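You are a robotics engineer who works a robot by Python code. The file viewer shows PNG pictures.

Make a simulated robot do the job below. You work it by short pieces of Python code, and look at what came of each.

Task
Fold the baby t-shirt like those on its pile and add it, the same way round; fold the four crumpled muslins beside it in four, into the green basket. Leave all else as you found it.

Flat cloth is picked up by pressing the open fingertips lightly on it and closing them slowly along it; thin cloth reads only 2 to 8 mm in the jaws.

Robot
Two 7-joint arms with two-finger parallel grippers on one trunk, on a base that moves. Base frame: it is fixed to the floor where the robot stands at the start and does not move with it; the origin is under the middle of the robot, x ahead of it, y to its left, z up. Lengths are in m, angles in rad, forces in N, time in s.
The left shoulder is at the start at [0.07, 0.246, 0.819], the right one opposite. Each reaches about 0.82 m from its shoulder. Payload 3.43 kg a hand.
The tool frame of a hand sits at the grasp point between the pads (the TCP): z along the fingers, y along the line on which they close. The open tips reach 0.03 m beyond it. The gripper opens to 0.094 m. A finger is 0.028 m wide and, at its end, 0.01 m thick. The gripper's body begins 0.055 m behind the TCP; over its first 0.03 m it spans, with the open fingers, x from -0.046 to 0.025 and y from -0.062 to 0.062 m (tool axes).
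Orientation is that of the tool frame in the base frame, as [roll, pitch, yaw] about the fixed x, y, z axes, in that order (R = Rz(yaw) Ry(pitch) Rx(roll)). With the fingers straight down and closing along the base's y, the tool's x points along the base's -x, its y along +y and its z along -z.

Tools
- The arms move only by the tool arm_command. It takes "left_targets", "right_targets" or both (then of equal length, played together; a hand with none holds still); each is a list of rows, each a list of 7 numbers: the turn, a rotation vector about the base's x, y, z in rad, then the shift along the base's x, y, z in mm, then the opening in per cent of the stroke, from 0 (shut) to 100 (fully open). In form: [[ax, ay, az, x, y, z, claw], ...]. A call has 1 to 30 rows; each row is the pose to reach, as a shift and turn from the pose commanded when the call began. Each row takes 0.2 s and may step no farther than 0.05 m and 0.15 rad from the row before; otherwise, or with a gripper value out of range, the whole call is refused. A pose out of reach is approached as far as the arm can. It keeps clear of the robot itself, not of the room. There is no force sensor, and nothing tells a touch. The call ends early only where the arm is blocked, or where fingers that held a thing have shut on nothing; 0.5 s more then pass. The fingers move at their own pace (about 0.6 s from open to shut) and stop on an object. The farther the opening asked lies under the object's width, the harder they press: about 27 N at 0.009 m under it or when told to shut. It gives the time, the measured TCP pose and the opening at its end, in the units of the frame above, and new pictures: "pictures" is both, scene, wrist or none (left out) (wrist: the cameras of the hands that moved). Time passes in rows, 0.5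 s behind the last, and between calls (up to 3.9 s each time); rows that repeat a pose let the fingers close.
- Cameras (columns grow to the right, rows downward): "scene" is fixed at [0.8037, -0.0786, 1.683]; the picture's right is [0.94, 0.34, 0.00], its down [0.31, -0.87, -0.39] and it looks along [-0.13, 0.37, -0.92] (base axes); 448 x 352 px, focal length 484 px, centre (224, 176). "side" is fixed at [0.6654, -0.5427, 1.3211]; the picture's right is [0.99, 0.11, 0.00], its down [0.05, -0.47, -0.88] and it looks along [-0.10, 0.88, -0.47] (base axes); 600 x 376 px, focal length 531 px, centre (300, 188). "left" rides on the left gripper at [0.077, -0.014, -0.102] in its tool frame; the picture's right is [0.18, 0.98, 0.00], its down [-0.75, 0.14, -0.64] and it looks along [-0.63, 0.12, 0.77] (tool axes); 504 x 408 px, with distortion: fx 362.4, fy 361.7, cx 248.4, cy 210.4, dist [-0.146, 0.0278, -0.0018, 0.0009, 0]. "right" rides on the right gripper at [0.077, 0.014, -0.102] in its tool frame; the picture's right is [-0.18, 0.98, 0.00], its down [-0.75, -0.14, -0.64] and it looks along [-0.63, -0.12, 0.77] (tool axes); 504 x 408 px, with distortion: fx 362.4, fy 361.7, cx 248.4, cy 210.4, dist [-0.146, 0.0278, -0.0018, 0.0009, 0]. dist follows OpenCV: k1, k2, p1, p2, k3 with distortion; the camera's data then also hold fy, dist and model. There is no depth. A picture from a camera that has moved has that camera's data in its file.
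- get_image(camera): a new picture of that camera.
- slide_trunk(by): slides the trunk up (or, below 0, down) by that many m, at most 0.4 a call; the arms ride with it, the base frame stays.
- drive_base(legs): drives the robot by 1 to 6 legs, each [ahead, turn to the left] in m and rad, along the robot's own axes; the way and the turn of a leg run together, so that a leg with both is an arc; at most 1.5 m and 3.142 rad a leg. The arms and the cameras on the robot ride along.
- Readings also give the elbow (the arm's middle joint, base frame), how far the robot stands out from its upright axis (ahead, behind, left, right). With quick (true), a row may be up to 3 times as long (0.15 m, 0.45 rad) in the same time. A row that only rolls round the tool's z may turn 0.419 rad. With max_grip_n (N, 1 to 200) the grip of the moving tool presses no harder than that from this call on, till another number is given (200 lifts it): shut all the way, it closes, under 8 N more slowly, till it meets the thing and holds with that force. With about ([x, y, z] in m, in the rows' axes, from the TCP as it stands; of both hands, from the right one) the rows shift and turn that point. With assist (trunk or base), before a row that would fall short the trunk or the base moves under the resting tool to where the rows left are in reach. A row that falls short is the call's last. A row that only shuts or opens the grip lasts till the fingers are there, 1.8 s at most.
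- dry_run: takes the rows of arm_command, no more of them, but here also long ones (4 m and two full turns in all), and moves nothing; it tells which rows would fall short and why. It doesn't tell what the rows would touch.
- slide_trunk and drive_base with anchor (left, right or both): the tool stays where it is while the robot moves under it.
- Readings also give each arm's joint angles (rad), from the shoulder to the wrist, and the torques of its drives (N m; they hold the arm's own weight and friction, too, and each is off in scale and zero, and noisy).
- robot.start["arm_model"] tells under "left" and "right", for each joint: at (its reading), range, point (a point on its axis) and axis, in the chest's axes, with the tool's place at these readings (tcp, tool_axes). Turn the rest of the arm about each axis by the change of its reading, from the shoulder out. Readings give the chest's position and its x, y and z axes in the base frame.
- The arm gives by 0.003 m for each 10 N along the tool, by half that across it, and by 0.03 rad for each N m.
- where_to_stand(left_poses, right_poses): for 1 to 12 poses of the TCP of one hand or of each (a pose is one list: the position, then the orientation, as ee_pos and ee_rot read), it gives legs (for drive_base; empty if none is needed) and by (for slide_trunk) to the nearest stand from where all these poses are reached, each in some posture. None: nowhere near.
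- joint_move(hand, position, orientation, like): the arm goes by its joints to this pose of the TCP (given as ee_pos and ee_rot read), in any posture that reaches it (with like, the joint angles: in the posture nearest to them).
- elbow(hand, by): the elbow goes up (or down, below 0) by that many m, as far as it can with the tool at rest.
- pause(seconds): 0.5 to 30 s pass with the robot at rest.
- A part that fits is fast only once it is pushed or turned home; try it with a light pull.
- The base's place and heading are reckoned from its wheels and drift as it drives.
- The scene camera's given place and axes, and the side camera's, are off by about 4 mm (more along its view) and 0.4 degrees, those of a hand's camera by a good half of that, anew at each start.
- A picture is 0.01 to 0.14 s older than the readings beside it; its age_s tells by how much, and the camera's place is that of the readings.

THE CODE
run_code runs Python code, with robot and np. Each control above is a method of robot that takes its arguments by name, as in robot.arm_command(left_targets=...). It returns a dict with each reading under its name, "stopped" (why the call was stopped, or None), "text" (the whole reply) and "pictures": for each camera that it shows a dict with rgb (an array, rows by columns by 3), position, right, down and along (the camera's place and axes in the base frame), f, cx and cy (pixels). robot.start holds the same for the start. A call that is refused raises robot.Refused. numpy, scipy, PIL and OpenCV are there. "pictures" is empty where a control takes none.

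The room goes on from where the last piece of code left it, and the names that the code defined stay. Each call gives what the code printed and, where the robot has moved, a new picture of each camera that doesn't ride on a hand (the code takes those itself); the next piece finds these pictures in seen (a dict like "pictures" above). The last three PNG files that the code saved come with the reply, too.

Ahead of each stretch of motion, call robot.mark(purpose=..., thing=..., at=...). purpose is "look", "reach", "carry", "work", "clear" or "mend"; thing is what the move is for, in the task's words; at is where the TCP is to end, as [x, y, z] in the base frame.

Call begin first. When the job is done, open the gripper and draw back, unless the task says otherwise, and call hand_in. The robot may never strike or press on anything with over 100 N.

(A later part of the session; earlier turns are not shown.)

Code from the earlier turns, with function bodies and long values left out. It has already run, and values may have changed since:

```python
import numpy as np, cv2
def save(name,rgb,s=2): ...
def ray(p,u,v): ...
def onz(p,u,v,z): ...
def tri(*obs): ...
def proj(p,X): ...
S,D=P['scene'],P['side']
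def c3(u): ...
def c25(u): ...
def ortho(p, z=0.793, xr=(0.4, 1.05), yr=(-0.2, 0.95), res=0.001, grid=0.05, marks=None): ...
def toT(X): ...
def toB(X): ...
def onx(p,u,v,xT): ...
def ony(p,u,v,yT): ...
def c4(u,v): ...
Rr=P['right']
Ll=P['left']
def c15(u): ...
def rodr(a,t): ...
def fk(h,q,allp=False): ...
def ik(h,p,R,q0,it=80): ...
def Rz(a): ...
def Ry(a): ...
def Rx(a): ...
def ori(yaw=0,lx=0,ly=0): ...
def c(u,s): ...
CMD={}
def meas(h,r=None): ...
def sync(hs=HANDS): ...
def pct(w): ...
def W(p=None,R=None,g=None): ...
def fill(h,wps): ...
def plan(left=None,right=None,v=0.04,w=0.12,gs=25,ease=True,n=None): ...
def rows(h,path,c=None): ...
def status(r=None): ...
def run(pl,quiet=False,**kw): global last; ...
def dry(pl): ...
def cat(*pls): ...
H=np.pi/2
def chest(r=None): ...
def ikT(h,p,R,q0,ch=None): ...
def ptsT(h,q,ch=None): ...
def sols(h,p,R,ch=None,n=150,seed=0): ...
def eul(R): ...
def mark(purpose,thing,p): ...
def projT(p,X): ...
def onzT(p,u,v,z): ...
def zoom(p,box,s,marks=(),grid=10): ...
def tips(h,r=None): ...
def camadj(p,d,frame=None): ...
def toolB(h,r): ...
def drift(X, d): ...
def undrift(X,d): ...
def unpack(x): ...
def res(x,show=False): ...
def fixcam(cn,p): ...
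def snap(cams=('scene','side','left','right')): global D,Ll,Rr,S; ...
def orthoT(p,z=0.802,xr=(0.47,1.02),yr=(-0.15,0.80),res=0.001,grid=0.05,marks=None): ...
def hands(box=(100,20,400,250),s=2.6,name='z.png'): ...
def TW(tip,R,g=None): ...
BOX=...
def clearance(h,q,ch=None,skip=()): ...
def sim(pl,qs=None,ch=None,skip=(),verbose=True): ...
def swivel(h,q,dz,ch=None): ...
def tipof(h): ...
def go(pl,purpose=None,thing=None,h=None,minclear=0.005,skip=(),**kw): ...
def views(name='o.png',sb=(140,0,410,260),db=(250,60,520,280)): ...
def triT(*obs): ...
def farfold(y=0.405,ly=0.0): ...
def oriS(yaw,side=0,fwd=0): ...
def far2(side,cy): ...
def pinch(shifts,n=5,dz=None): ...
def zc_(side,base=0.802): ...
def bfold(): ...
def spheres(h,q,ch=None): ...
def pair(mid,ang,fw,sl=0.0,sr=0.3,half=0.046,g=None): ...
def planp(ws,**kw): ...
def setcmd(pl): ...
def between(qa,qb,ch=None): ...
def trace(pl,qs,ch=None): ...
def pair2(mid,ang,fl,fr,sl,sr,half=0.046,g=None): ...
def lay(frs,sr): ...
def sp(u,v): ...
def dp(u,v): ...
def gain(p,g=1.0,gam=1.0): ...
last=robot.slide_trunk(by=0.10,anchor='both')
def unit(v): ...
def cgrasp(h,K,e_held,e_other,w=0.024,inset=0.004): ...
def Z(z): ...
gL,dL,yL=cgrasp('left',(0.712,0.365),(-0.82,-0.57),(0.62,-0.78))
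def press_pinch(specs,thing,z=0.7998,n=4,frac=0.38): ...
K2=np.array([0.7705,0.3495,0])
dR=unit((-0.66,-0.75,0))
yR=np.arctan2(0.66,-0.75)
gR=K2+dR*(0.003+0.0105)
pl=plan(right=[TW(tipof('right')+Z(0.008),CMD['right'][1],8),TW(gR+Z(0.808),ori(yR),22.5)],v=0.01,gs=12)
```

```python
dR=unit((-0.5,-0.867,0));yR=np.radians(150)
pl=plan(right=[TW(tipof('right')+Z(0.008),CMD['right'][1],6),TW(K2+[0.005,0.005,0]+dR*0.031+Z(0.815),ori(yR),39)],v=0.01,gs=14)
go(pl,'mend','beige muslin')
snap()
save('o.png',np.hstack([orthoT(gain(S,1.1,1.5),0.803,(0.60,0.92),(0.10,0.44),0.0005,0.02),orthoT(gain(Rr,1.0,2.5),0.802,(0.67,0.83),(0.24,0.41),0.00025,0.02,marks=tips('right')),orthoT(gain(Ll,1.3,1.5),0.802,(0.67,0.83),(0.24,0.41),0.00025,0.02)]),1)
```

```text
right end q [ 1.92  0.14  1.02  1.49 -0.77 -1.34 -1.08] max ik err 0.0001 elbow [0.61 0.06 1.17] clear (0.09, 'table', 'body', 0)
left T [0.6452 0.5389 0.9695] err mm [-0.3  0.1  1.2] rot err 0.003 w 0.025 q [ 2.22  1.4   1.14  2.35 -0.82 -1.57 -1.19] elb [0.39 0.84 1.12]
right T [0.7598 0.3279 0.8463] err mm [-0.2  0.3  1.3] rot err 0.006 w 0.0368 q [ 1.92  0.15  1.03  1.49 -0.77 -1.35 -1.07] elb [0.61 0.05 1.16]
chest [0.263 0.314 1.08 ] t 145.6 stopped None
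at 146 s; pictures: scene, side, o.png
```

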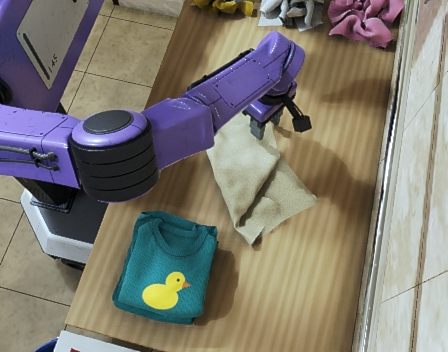

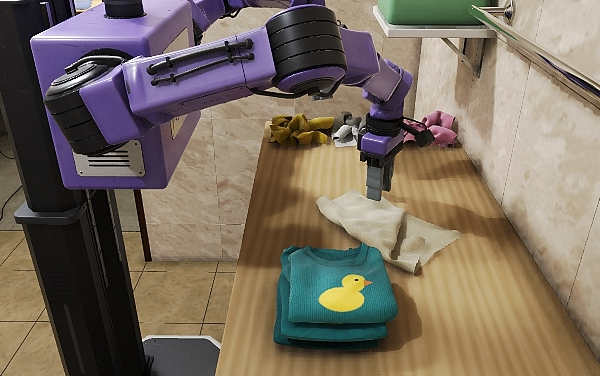

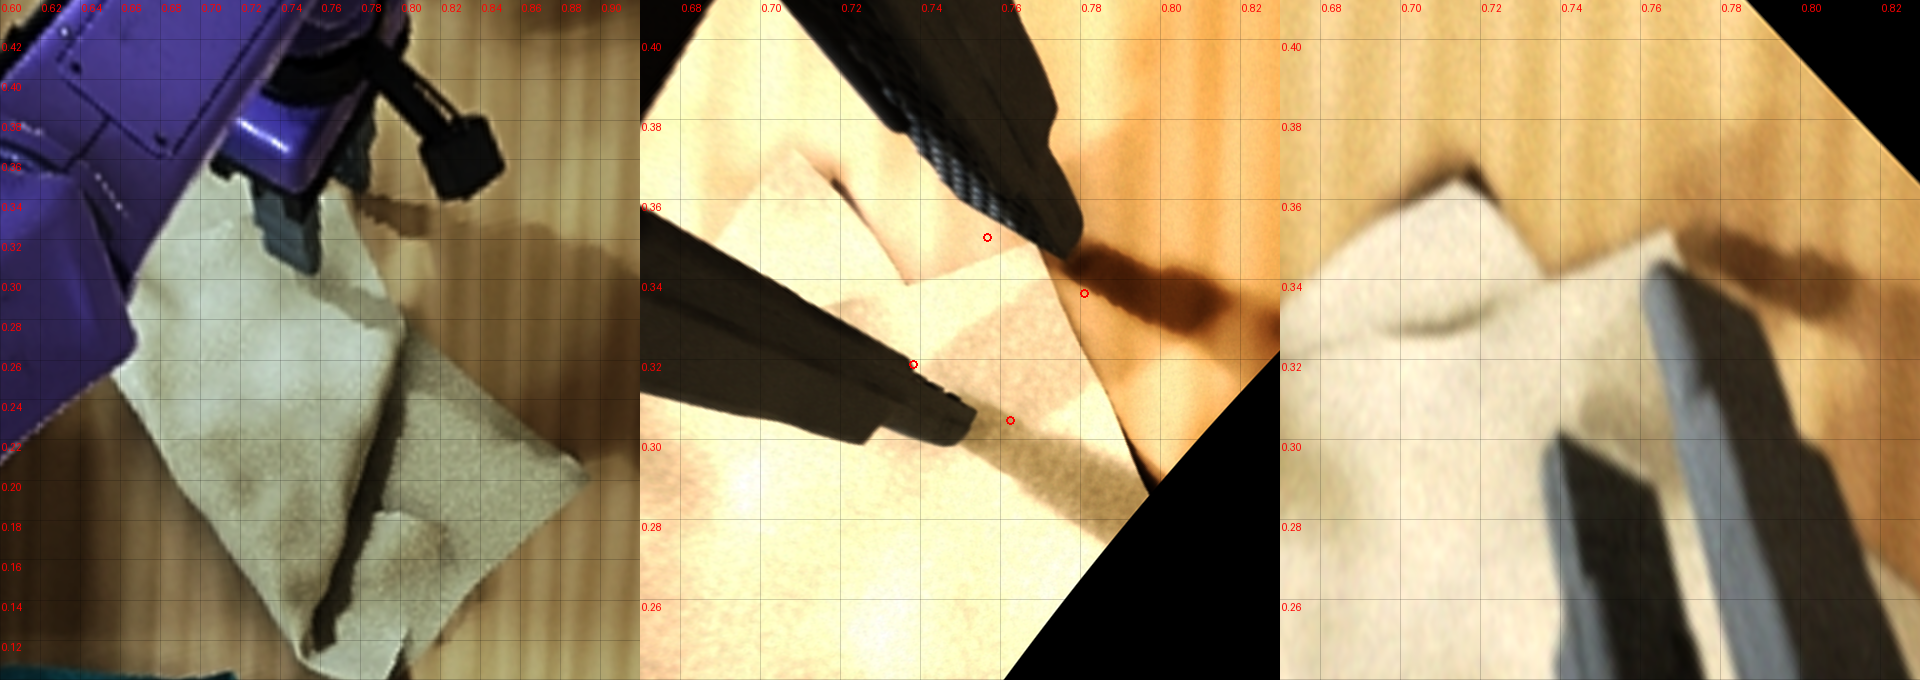

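```python
K2=np.array([0.769,0.349,0]);gR=K2+dR*(0.011+0.0185);Rg=ori(yR,0.022*dR[0],0.022*dR[1])
go(plan(right=[TW(gR+Z(0.7995),Rg)],v=0.006,ease=False),'mend','beige muslin')
snap();a=zoom(gain(Rr,1,2.5),(100,20,400,250),2.6,grid=20)
p0,R0,g0=CMD['right']
run({'right':[(p0+dR*0.002*i,R0,g0-5*max(i-1,0)) for i in range(1,5)]})
snap();save('z.png',np.hstack([a,zoom(gain(Rr,1,2.5),(100,20,400,250),2.6,grid=20)]),1)
```

```text
right end q [ 1.89  0.14  1.01  1.5  -0.79 -1.34 -1.06] max ik err 0.0001 elbow [0.62 0.06 1.16] clear (0.081, 'table', 'body', 2)
left T [0.645  0.539  0.9697] err mm [-0.6  0.2  1.4] rot err 0.003 w 0.025 q [ 2.22  1.4   1.14  2.35 -0.82 -1.57 -1.19] elb [0.39 0.84 1.12]
right T [0.7541 0.3245 0.8323] err mm [-0.5  0.5  2.8] rot err 0.005 w 0.0371 q [ 1.9   0.14  1.01  1.51 -0.79 -1.33 -1.06] elb [0.62 0.06 1.16]
chest [0.262 0.314 1.08 ] t 146.6 stopped None
left T [0.6451 0.5392 0.9695] err mm [-0.5  0.4  1.2] rot err 0.003 w 0.025 q [ 2.22  1.4   1.14  2.35 -0.82 -1.57 -1.19] elb [0.39 0.84 1.12]
right T [0.7505 0.3179 0.8323] err mm [-0.1  0.8  2.8] rot err 0.003 w 0.0227 q [ 1.92  0.16  1.    1.54 -0.8  -1.32 -1.06] elb [0.61 0.05 1.16]
chest [0.262 0.315 1.08 ] t 147.8 stopped None
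at 148 s; pictures: scene, side, z.png
```

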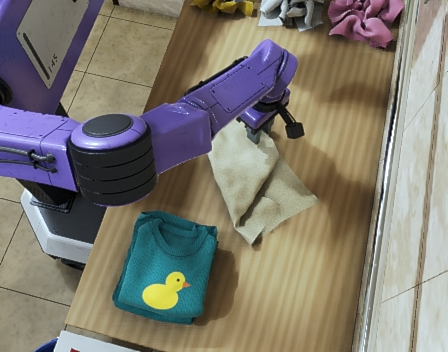

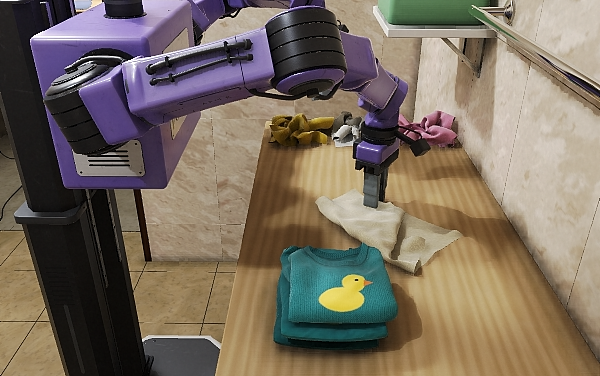

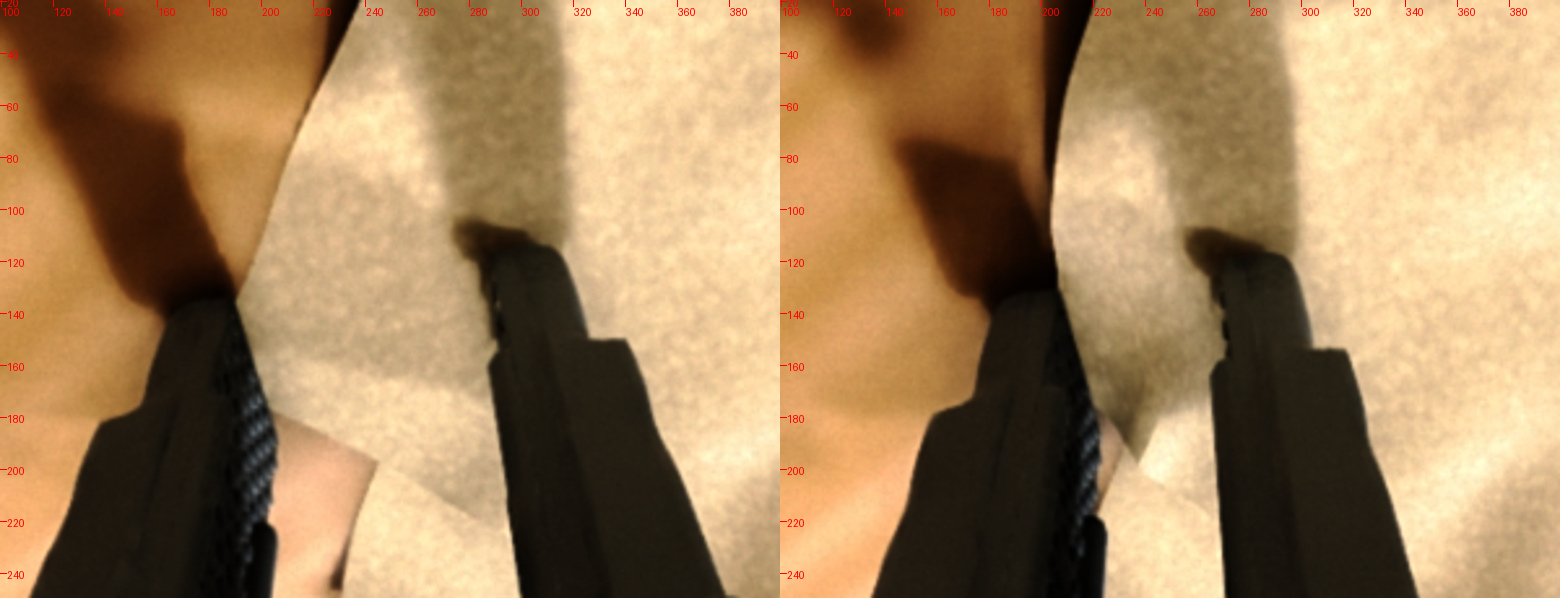

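```python
p0,R0,g0=CMD['right']
run({'right':[(p0+dR*0.002*i,R0,max(g0-6*i,0)) for i in range(1,5)]})
assert last['right_grip_width']>0.0008
pl=plan(left=[W(),TW((0.67,0.48,0.92),ori(yL+0.3,0.1,-0.25),39),TW((0.70,0.385,0.865),ori(yL,0.0,-0.1),39)],
        right=[TW((0.735,0.295,0.84),ori(yR-0.15,0,0.05)),TW((0.69,0.25,0.89),ori(yR-0.6,0.03,0.25)),TW((0.65,0.215,0.90),ori(H,0.05,0.42))],v=0.025,w=0.12)
go(pl,'work','beige muslin',h='right')
snap()
save('o.png',np.hstack([orthoT(gain(S,1.1,1.5),0.803,(0.58,0.92),(0.10,0.44),0.0005,0.02),orthoT(gain(Ll,1.3,1.5),0.802,(0.63,0.80),(0.24,0.41),0.00025,0.02)]),1);hands((0,0,504,300),1.55)
```

```text
left T [0.6451 0.5392 0.9695] err mm [-0.5  0.4  1.2] rot err 0.003 w 0.025 q [ 2.22  1.4   1.14  2.35 -0.82 -1.57 -1.19] elb [0.39 0.84 1.12]
right T [0.7466 0.3108 0.8323] err mm [0.  0.7 2.8] rot err 0.005 w 0.0019 q [ 1.92  0.19  0.99  1.57 -0.8  -1.31 -1.06] elb [0.61 0.04 1.16]
chest [0.262 0.315 1.08 ] t 148.9 stopped None
left end q [ 1.95  0.6   1.19  1.95 -0.89 -1.44 -1.64] max ik err 0.0001 elbow [0.57 0.71 1.16] clear (0.019, 'shelf', 'cam', 7)
right end q [ 2.42  0.93  0.76  2.31 -0.82 -0.95 -0.29] max ik err 0.0 elbow [ 0.48 -0.15  1.21] clear (0.1, 'table', 'body', 0)
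between arms (0.122, 'body', 'box', 11)
left T [0.6993 0.3874 0.8959] err mm [-0.7 -0.6  1. ] rot err 0.001 w 0.0352 q [ 1.93  0.61  1.21  1.95 -0.89 -1.46 -1.62] elb [0.57 0.71 1.16]
right T [0.6484 0.2026 0.9283] err mm [-0.1 -0.2  0.9] rot err 0.005 w 0.0019 q [ 2.41  0.94  0.77  2.31 -0.82 -0.97 -0.28] elb [ 0.48 -0.15  1.2 ]
chest [0.263 0.315 1.08 ] t 151.9 stopped None
at 152 s; pictures: scene, side, o.png, z.png
```

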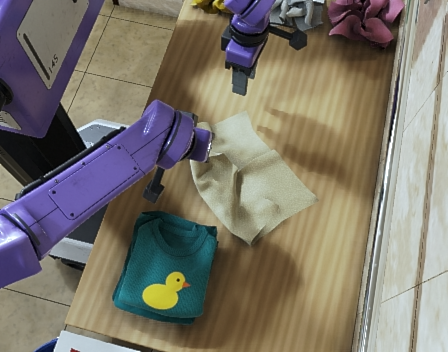

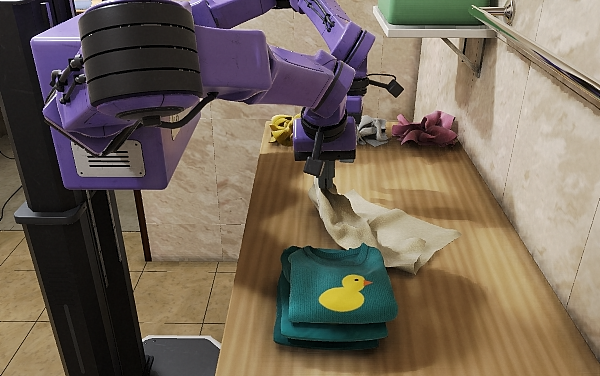

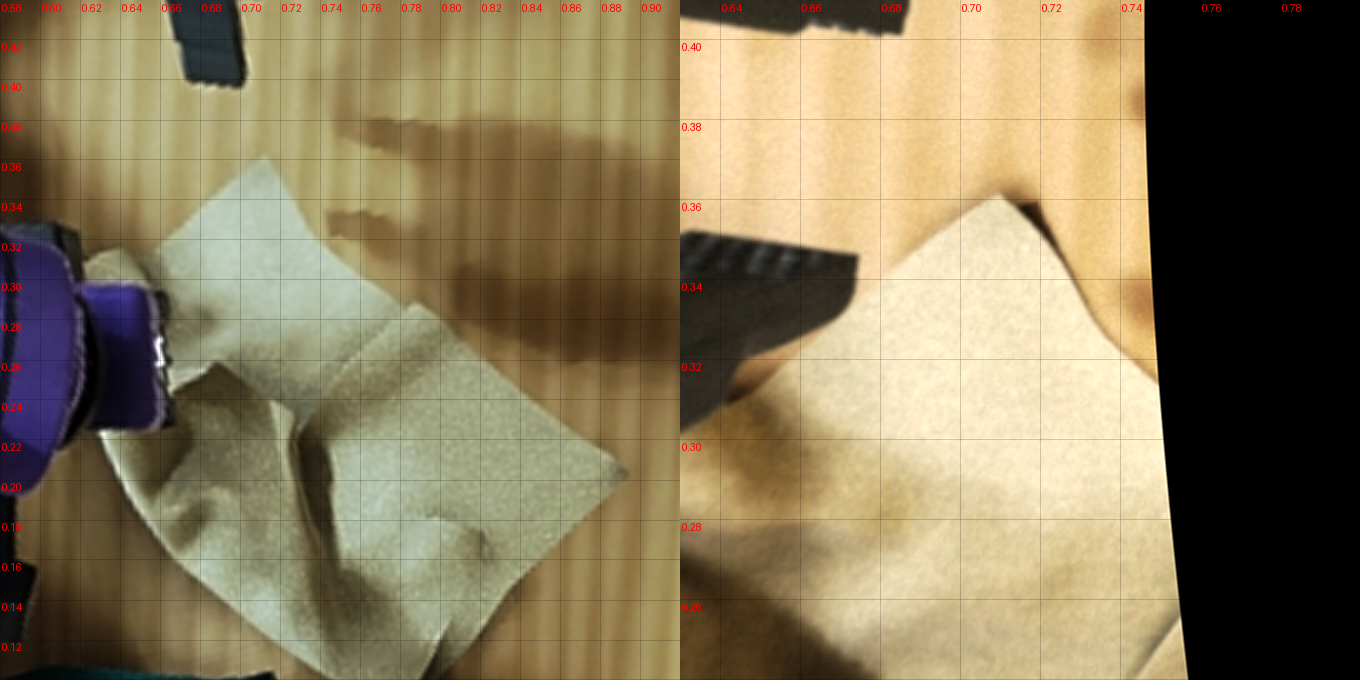

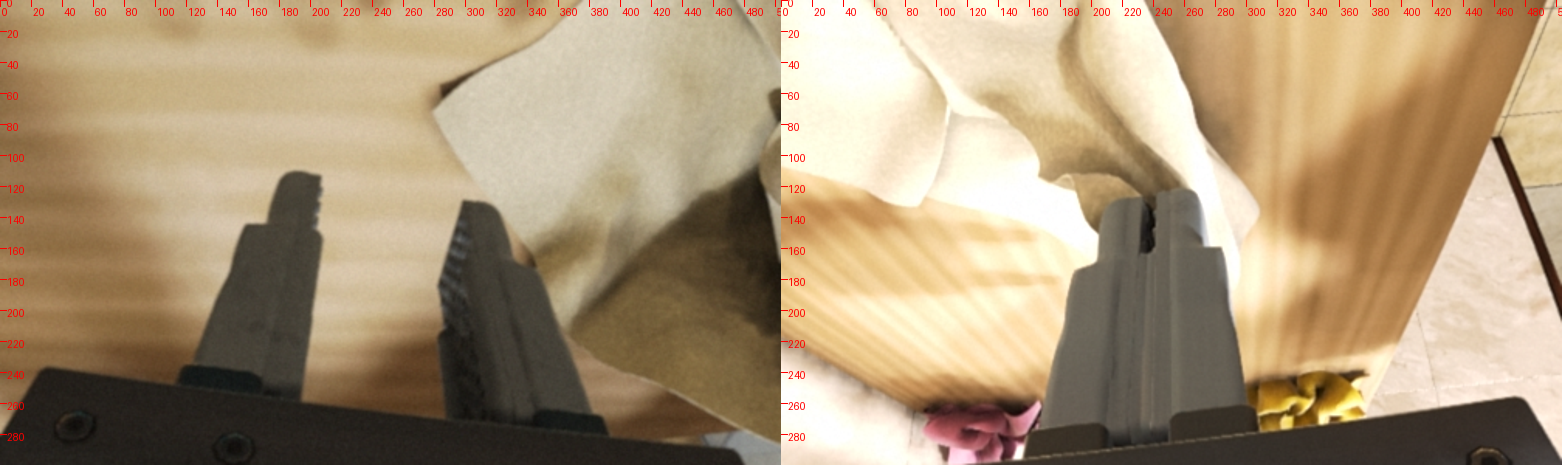

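```python
BOX['pile']=((0.58,-0.09,0.8),(0.738,0.095,0.882))
gL,dL,yL=cgrasp('left',(0.711,0.362),(-0.80,-0.6),(0.60,-0.80),w=0.035,inset=0.011)
go(plan(left=[TW(gL+Z(0.815),ori(yL),37.5)],v=0.025),'reach','beige muslin')
press_pinch({'left':(gL,dL,ori(yL))},'beige muslin',z=0.7995,n=6,frac=0.42)
snap();hands()
```

```text
left end q [ 1.85  0.33  1.16  1.77 -0.95 -1.44 -1.54] max ik err 0.0 elbow [0.6  0.63 1.14] clear (0.058, 'shelf', 'fore', 0)
left T [0.7066 0.3337 0.8457] err mm [-0.3 -0.1  0.7] rot err 0.003 w 0.0352 q [ 1.84  0.34  1.17  1.77 -0.95 -1.45 -1.53] elb [0.6  0.63 1.14]
right T [0.6485 0.2027 0.9282] err mm [-0.  -0.1  0.8] rot err 0.003 w 0.0019 q [ 2.41  0.94  0.77  2.31 -0.83 -0.97 -0.28] elb [ 0.48 -0.15  1.21]
chest [0.263 0.315 1.08 ] t 153.8 stopped None
left end q [ 1.8   0.28  1.16  1.73 -0.98 -1.42 -1.52] max ik err 0.0001 elbow [0.61 0.62 1.14] clear (0.061, 'shelf', 'fore', 0)
left T [0.7046 0.3188 0.831 ] err mm [-0.3 -0.3  1.5] rot err 0.003 w 0.0022 q [ 1.82  0.28  1.15  1.73 -0.97 -1.42 -1.52] elb [0.61 0.62 1.14]
right T [0.6486 0.2024 0.9282] err mm [ 0.  -0.4  0.8] rot err 0.003 w 0.0019 q [ 2.41  0.94  0.77  2.31 -0.83 -0.97 -0.28] elb [ 0.48 -0.15  1.21]
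chest [0.263 0.314 1.08 ] t 156.5 stopped None
at 157 s; pictures: scene, side, z.png
```

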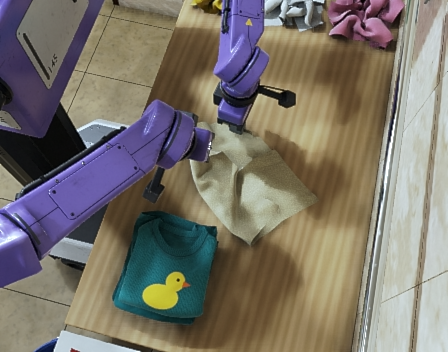

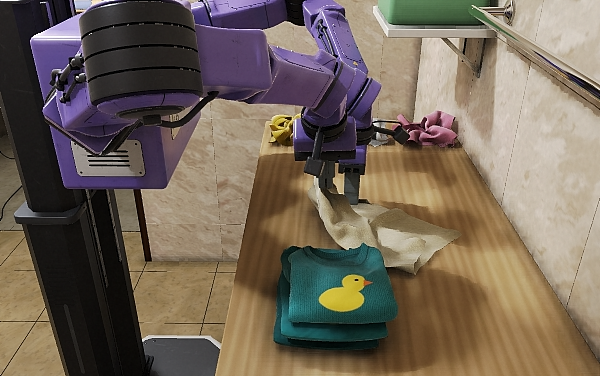

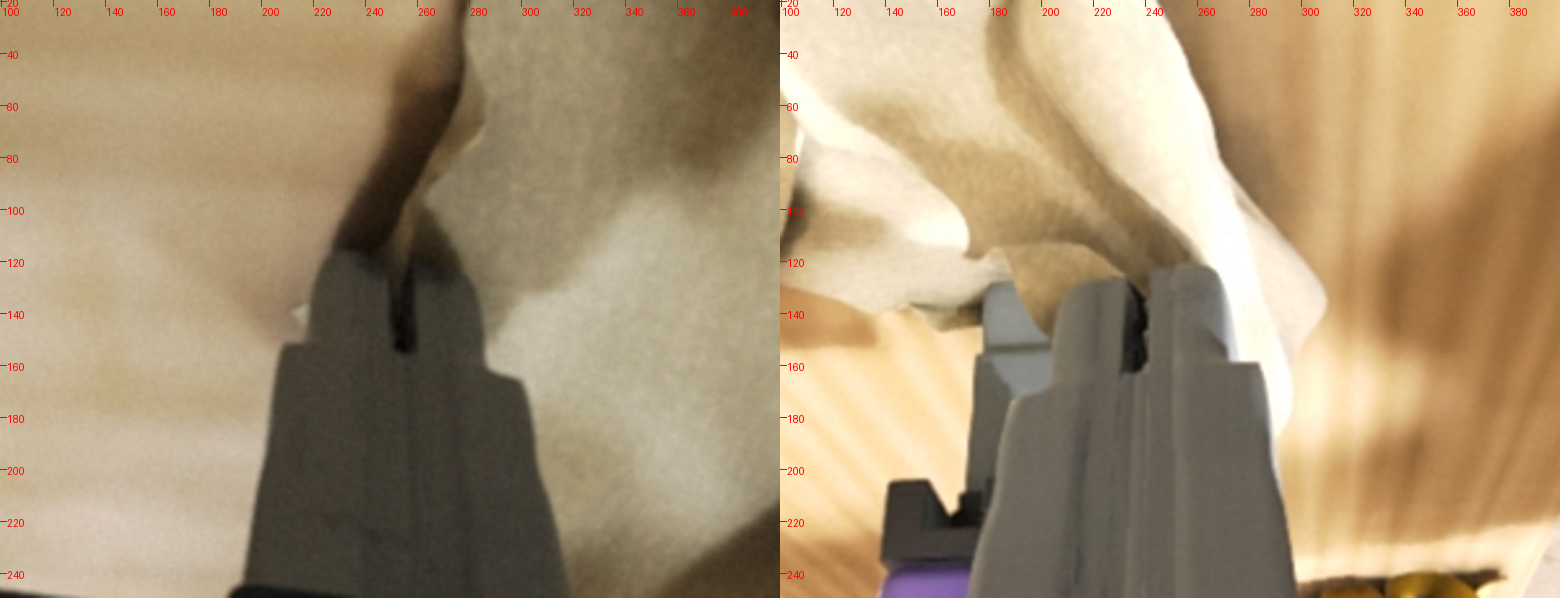

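```python
def hang(mid,tilt,side=0.4,half=0.09,ang=0.0,g=None,yw=0.0):
    Zr=Rz(ang);u=Zr@np.array([0,1.,0]);mid=np.array(mid,float)
    RL=Zr@Ry(-tilt)@ori(-H-yw,0,-side);RRt=Zr@Ry(-tilt)@ori(H+yw,0,side)
    return TW(mid+half*u,RL,g),TW(mid-half*u,RRt,g)
print(hang((0,0,0),0.5)[0][1][:,2])
w1=(TW((0.695,0.33,0.85),ori(yL+0.45,0.03,-0.1)),TW((0.655,0.205,0.925),ori(H,0.1,0.42)))
w2=(TW((0.68,0.35,0.94),ori(-H-0.5,0.2,-0.3)),TW((0.66,0.195,0.975),ori(H,0.25,0.42)))
pl=planp([w1,w2,hang((0.655,0.275,1.05),0.4,0.45,0.087)],v=0.03,w=0.13)
go(pl,'work','beige muslin')
snap();hands((0,0,504,300),1.55);views(sb=(100,0,350,260),db=(220,20,500,280))
```

```text
[ 0.44158016 -0.38941834 -0.80830707]
left end q [ 2.55  0.88  1.15  2.31 -0.84 -1.09 -0.02] max ik err 0.0 elbow [0.45 0.77 1.25] clear (0.064, 'shelf', 'fore', 0)
right end q [ 2.81  1.18  0.87  2.39 -0.73 -1.22 -0.22] max ik err 0.0001 elbow [ 0.4  -0.19  1.2 ] clear (0.097, 'pile', 'cam', 0)
between arms (0.062, 'wrist', 'box', 0)
left T [0.6445 0.3747 1.0762] err mm [ 0.  -0.4  1.3] rot err 0.004 w 0.0022 q [ 2.56  0.88  1.15  2.31 -0.82 -1.09 -0.03] elb [0.45 0.77 1.24]
right T [0.6438 0.1746 1.0758] err mm [-0.6 -0.3  0.9] rot err 0.006 w 0.0019 q [ 2.69  1.21  1.    2.39 -0.74 -1.29 -0.18] elb [ 0.41 -0.19  1.18]
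chest [0.263 0.314 1.079] t 160.3 stopped None
at 160 s; pictures: scene, side, z.png, o.png
```

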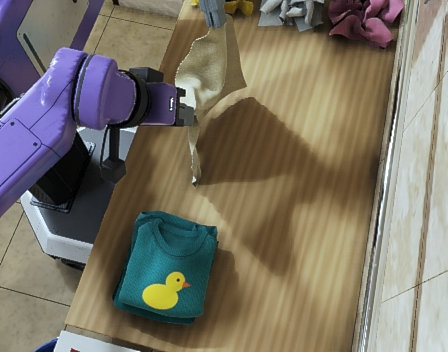

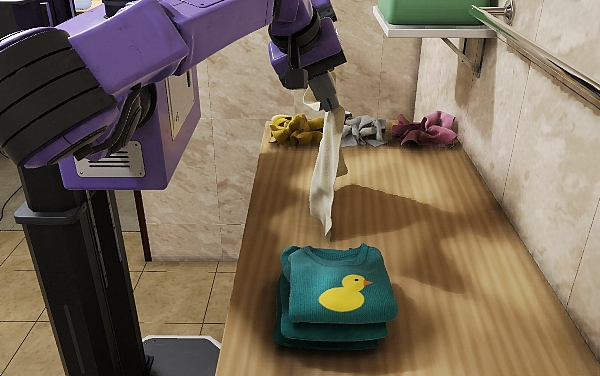

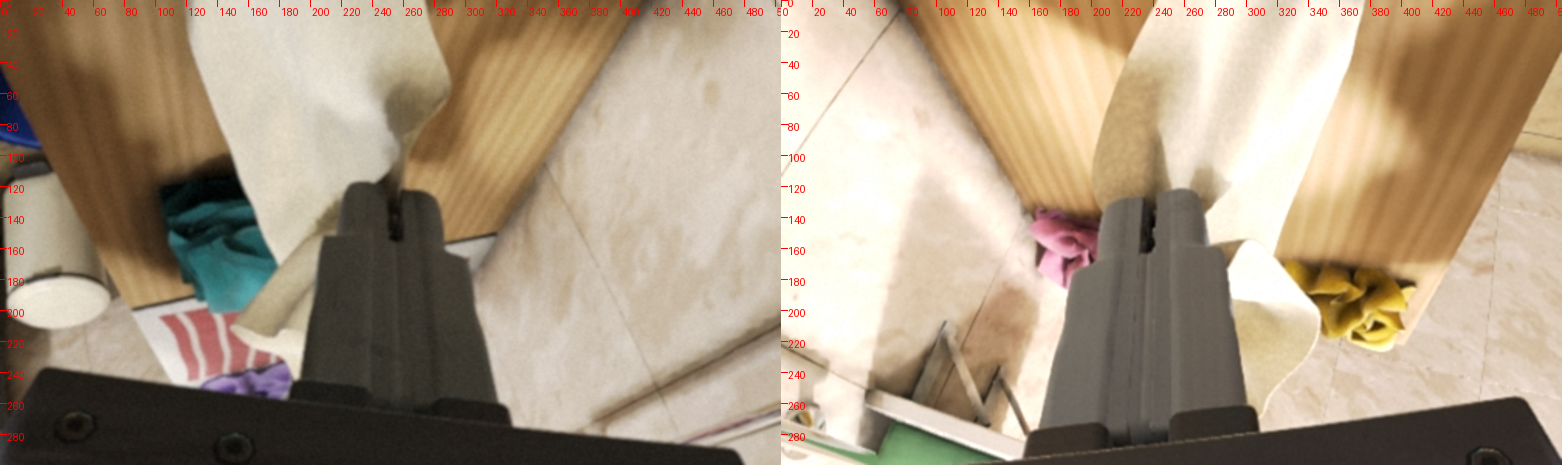

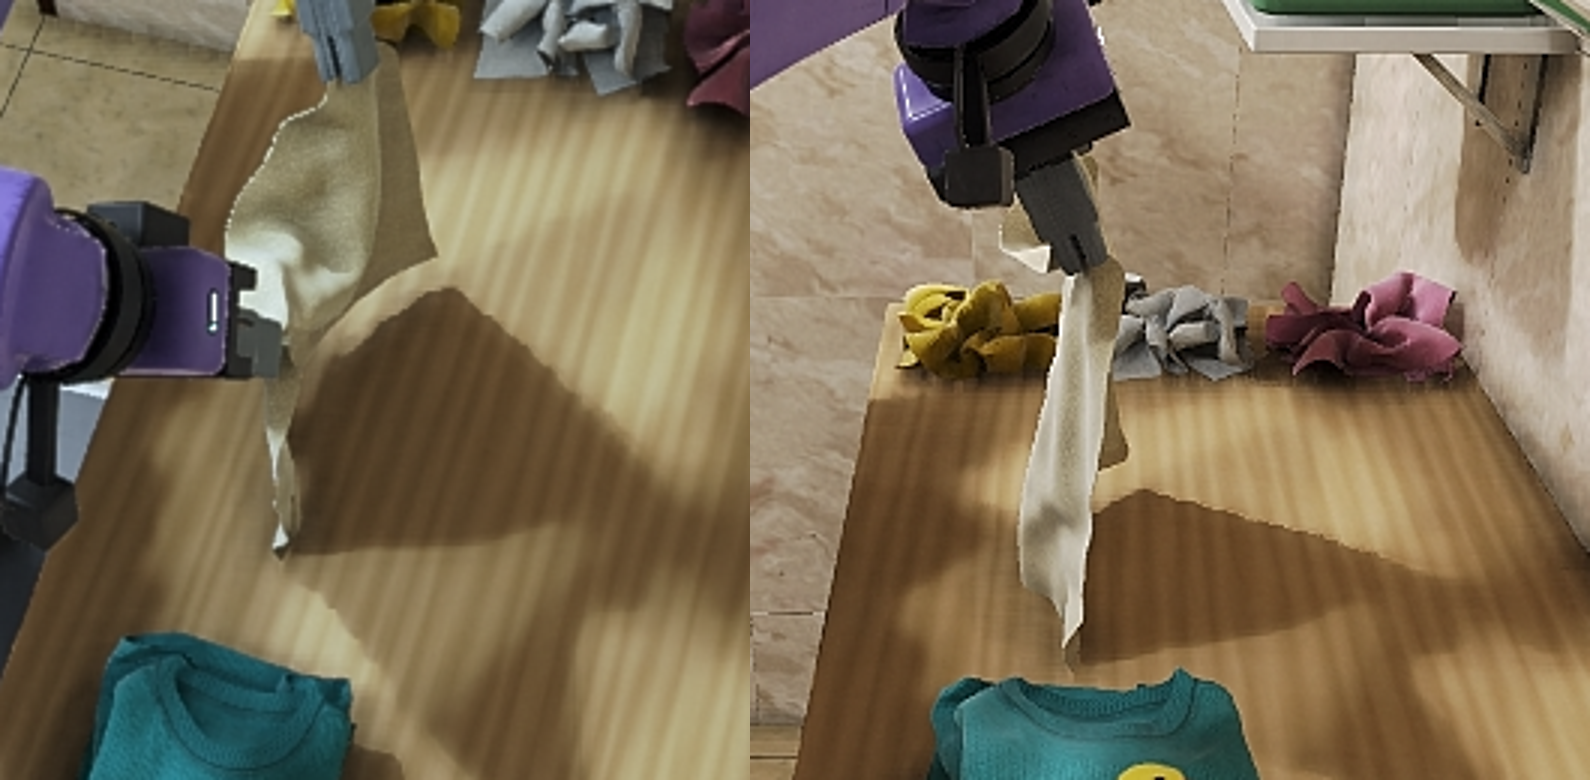

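```python
a=triT((S,245.7,86),(D,346,174));b=triT((S,193.3,185.7),(D,328,242));print(a,b,np.linalg.norm(a[0]-b[0]))
pl=planp([hang((0.635,0.275,1.035),0.35,0.45,0.094)],v=0.015)
go(pl,'work','beige muslin')
snap();hands((0,0,504,300),1.55);views(sb=(100,0,350,260),db=(220,20,500,280))
```

```text
(array([0.7005, 0.4113, 0.8168]), [0.0004, 0.0004]) (array([0.654 , 0.1707, 0.8063]), [0.0009, 0.0009]) 0.2452771085935253
left end q [ 2.56  0.92  1.14  2.37 -0.8  -1.1  -0.01] max ik err 0.0002 elbow [0.45 0.78 1.24] clear (0.126, 'shelf', 'body', 0)
right end q [ 2.7   1.28  0.98  2.45 -0.72 -1.33 -0.15] max ik err 0.0 elbow [ 0.4  -0.2   1.17] clear (0.195, 'pile', 'body', 1)
between arms (0.179, 'box', 'box', 0)
left T [0.6249 0.382  1.0617] err mm [-0.8 -0.1  1.3] rot err 0.003 w 0.0022 q [ 2.57  0.92  1.14  2.37 -0.8  -1.1  -0.01] elb [0.44 0.78 1.24]
right T [0.6253 0.1681 1.061 ] err mm [-0.5  0.1  0.6] rot err 0.003 w 0.0019 q [ 2.63  1.29  1.05  2.44 -0.73 -1.35 -0.13] elb [ 0.4  -0.2   1.16]
chest [0.263 0.314 1.079] t 164.4 stopped None
at 164 s; pictures: scene, side, z.png, o.png
```

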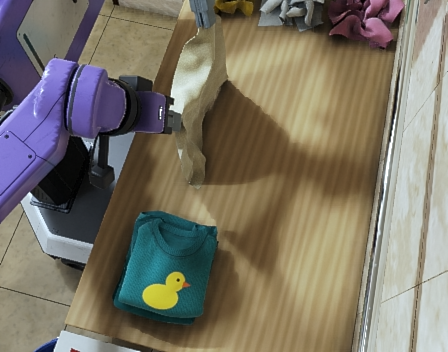

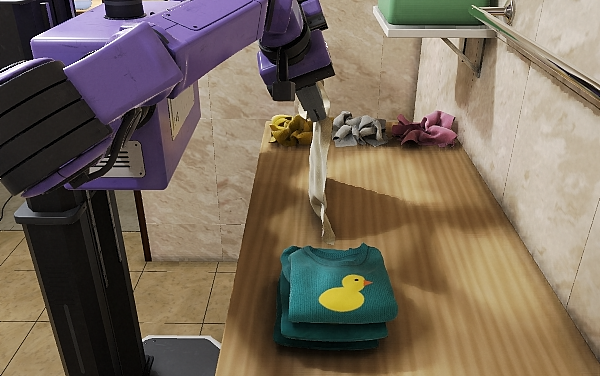

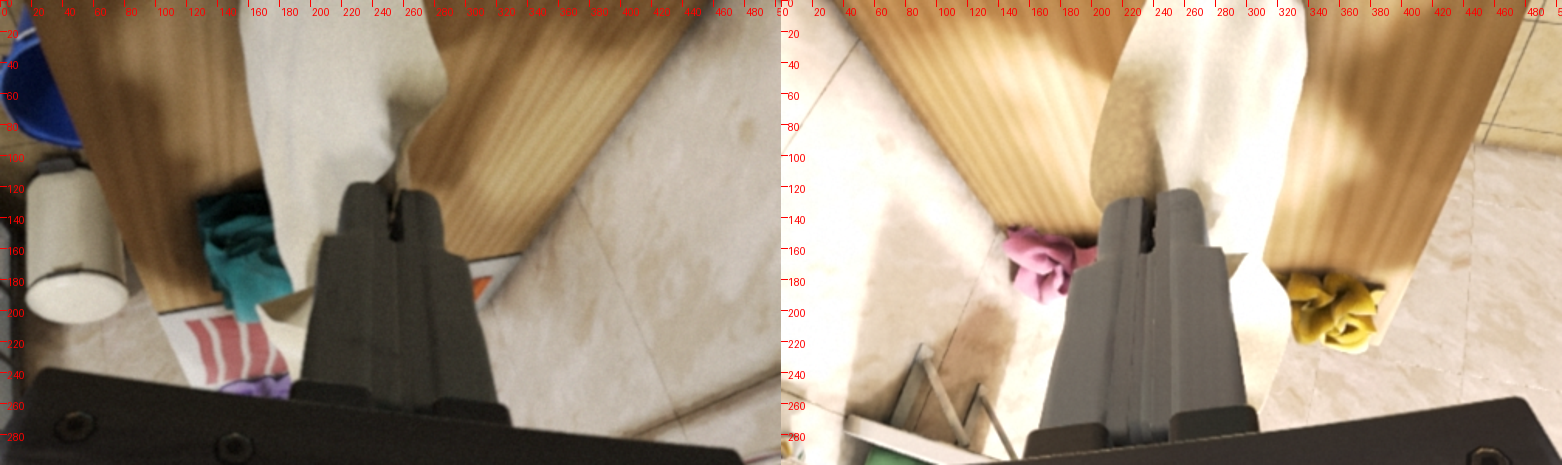

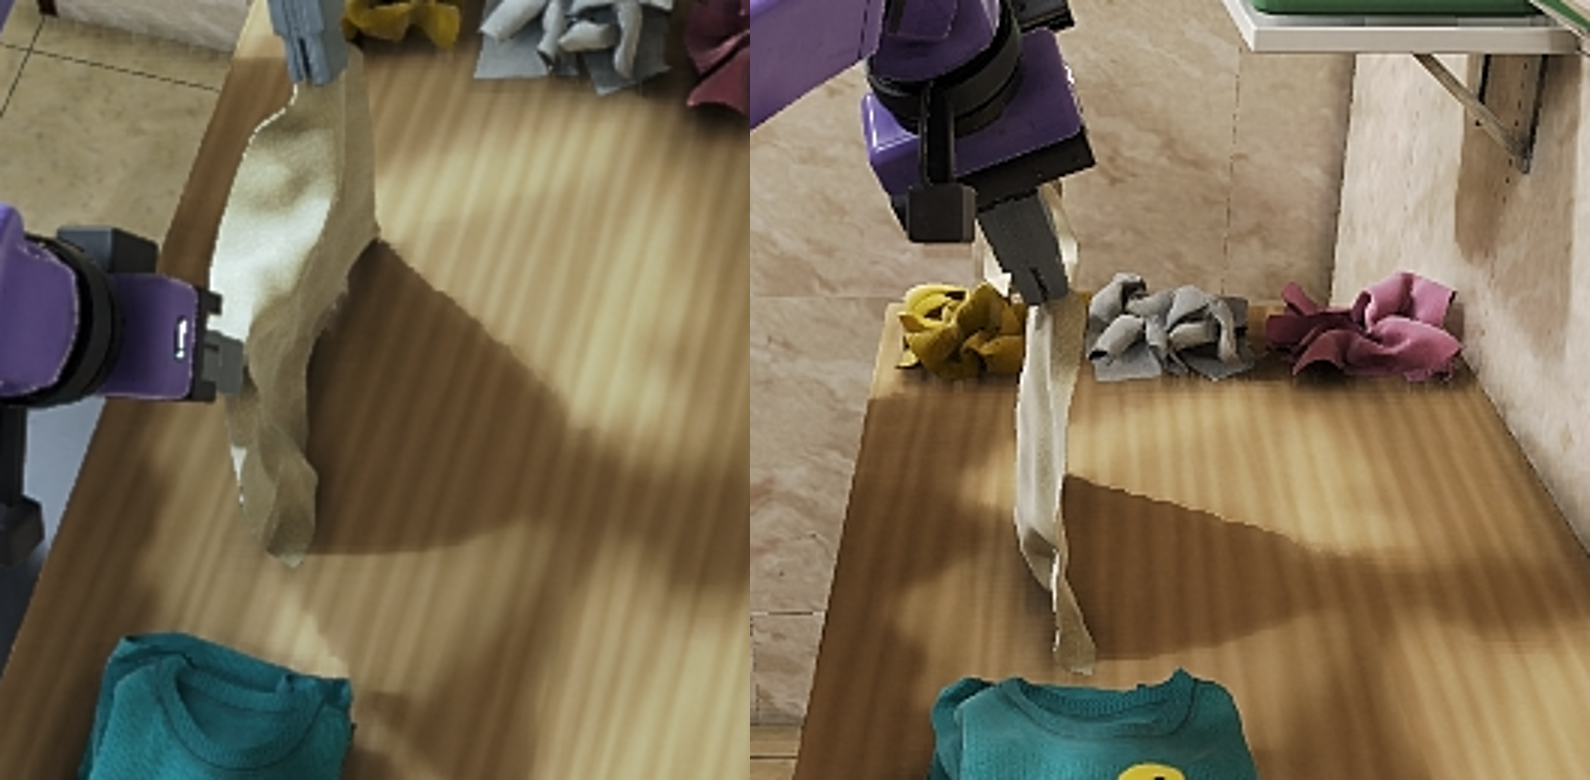

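```python
pl=planp([hang((0.68,0.273,1.042),0.4,0.42,0.097),hang((0.73,0.27,1.025),0.5,0.36,0.099),hang((0.785,0.268,0.965),0.58,0.3,0.1),hang((0.835,0.266,0.892),0.6,0.28,0.1)],v=0.022)
go(pl,'work','beige muslin')
snap();hands((0,0,504,300),1.55);save('o.png',np.hstack([orthoT(gain(S,1.1,1.5),0.802,(0.56,0.92),(0.08,0.46),0.0005,0.02),orthoT(gain(D,1.1,1.5),0.802,(0.56,0.92),(0.08,0.46),0.0005,0.02)]),1)
```

```text
left end q [ 2.15  0.52  0.9   1.92 -1.62 -0.77  0.09] max ik err 0.0 elbow [0.56 0.69 1.21] clear (0.039, 'shelf', 'wrist', 13)
right end q [ 2.14  0.91  0.89  2.03 -1.61 -0.82 -0.19] max ik err 0.0 elbow [ 0.51 -0.14  1.17] clear (0.042, 'pile', 'body', 13)
between arms (0.154, 'box', 'box', 13)
left T [0.8185 0.3737 0.917 ] err mm [-0.2 -0.6  1.2] rot err 0.003 w 0.0022 q [ 2.13  0.53  0.92  1.92 -1.63 -0.78  0.09] elb [0.56 0.69 1.2 ]
right T [0.8186 0.1572 0.9168] err mm [-0.2 -0.5  1. ] rot err 0.002 w 0.0019 q [ 2.14  0.91  0.9   2.03 -1.6  -0.83 -0.19] elb [ 0.51 -0.14  1.17]
chest [0.263 0.314 1.079] t 169.7 stopped None
at 170 s; pictures: scene, side, z.png, o.png
```

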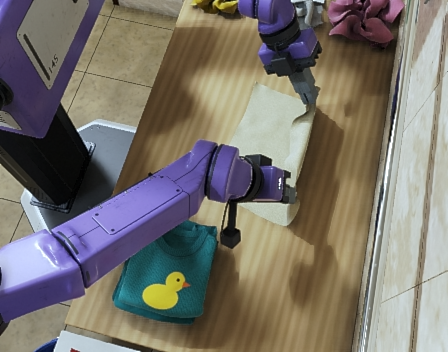

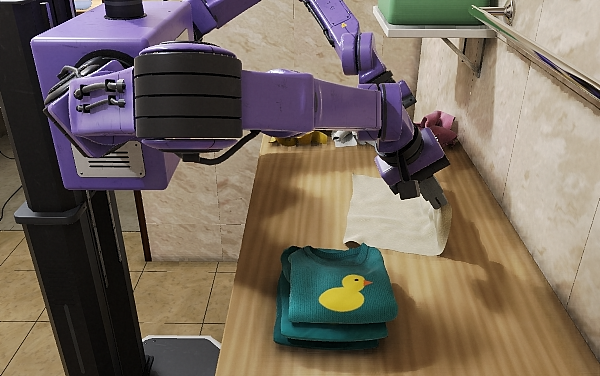

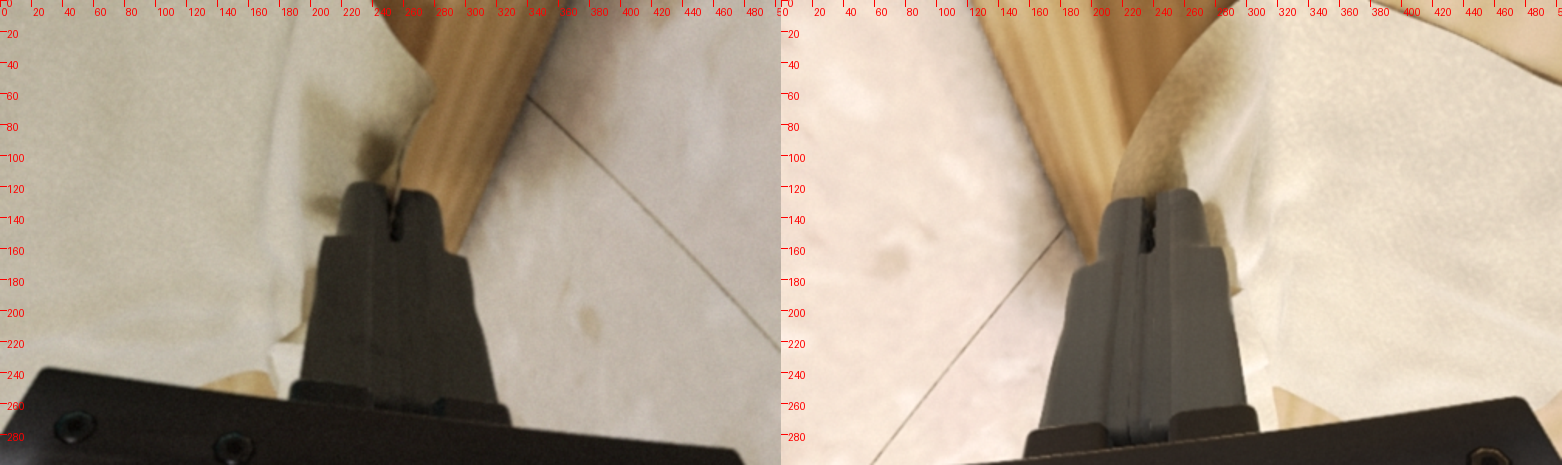

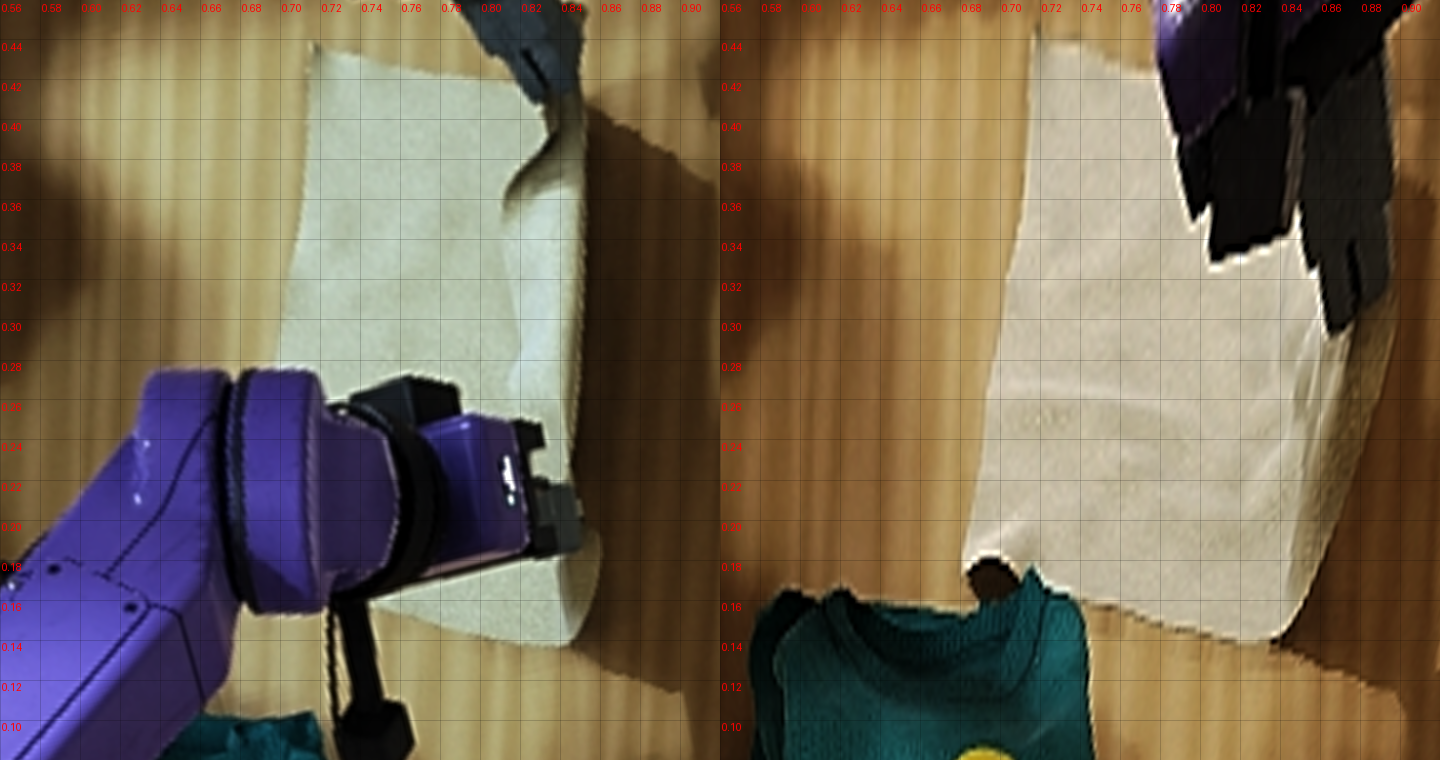

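```python
pl=planp([hang((0.80,0.277,0.89),0.62,0.27,0.099,-0.06),hang((0.76,0.288,0.862),0.68,0.25,0.099,-0.14,yw=0.15),hang((0.731,0.295,0.824),0.72,0.22,0.099,-0.188,yw=0.25)],v=0.018)
go(pl,'work','beige muslin')
def look2(xr=(0.56,0.92),yr=(0.08,0.48),z=0.804,res=0.0005,name='o.png',marks=None):
    save(name,np.hstack([orthoT(gain(S,1.1,1.5),z,xr,yr,res,0.02,marks),orthoT(gain(D,1.1,1.5),z,xr,yr,res,0.02,marks)]),1)
def hands2(box=(0,0,504,300),s=1.55,name='z.png'):
    save(name,np.hstack([zoom(gain(Ll,1.25,1.3),box,s,grid=20),zoom(gain(Rr,1,2),box,s,grid=20)]),1)
snap();hands2();look2()
```

```text
left end q [ 2.02  0.73  0.81  2.27 -2.29 -0.84  0.16] max ik err 0.0 elbow [0.54 0.74 1.16] clear (0.042, 'shelf', 'wrist', 0)
right end q [ 2.02  0.75  0.8   2.45 -2.17 -1.34  0.7 ] max ik err 0.0 elbow [ 0.55 -0.11  1.16] clear (0.017, 'pile', 'cam', 9)
between arms (0.138, 'box', 'box', 9)
left T [0.7314 0.402  0.8466] err mm [-0.4 -0.3  0.6] rot err 0.001 w 0.0022 q [ 2.02  0.74  0.81  2.27 -2.29 -0.84  0.16] elb [0.54 0.74 1.16]
right T [0.692  0.1951 0.847 ] err mm [-0.3  0.2  1. ] rot err 0.006 w 0.0019 q [ 2.02  0.75  0.8   2.45 -2.17 -1.34  0.69] elb [ 0.55 -0.11  1.16]
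chest [0.263 0.314 1.08 ] t 172.5 stopped None
at 173 s; pictures: scene, side, z.png, o.png
```

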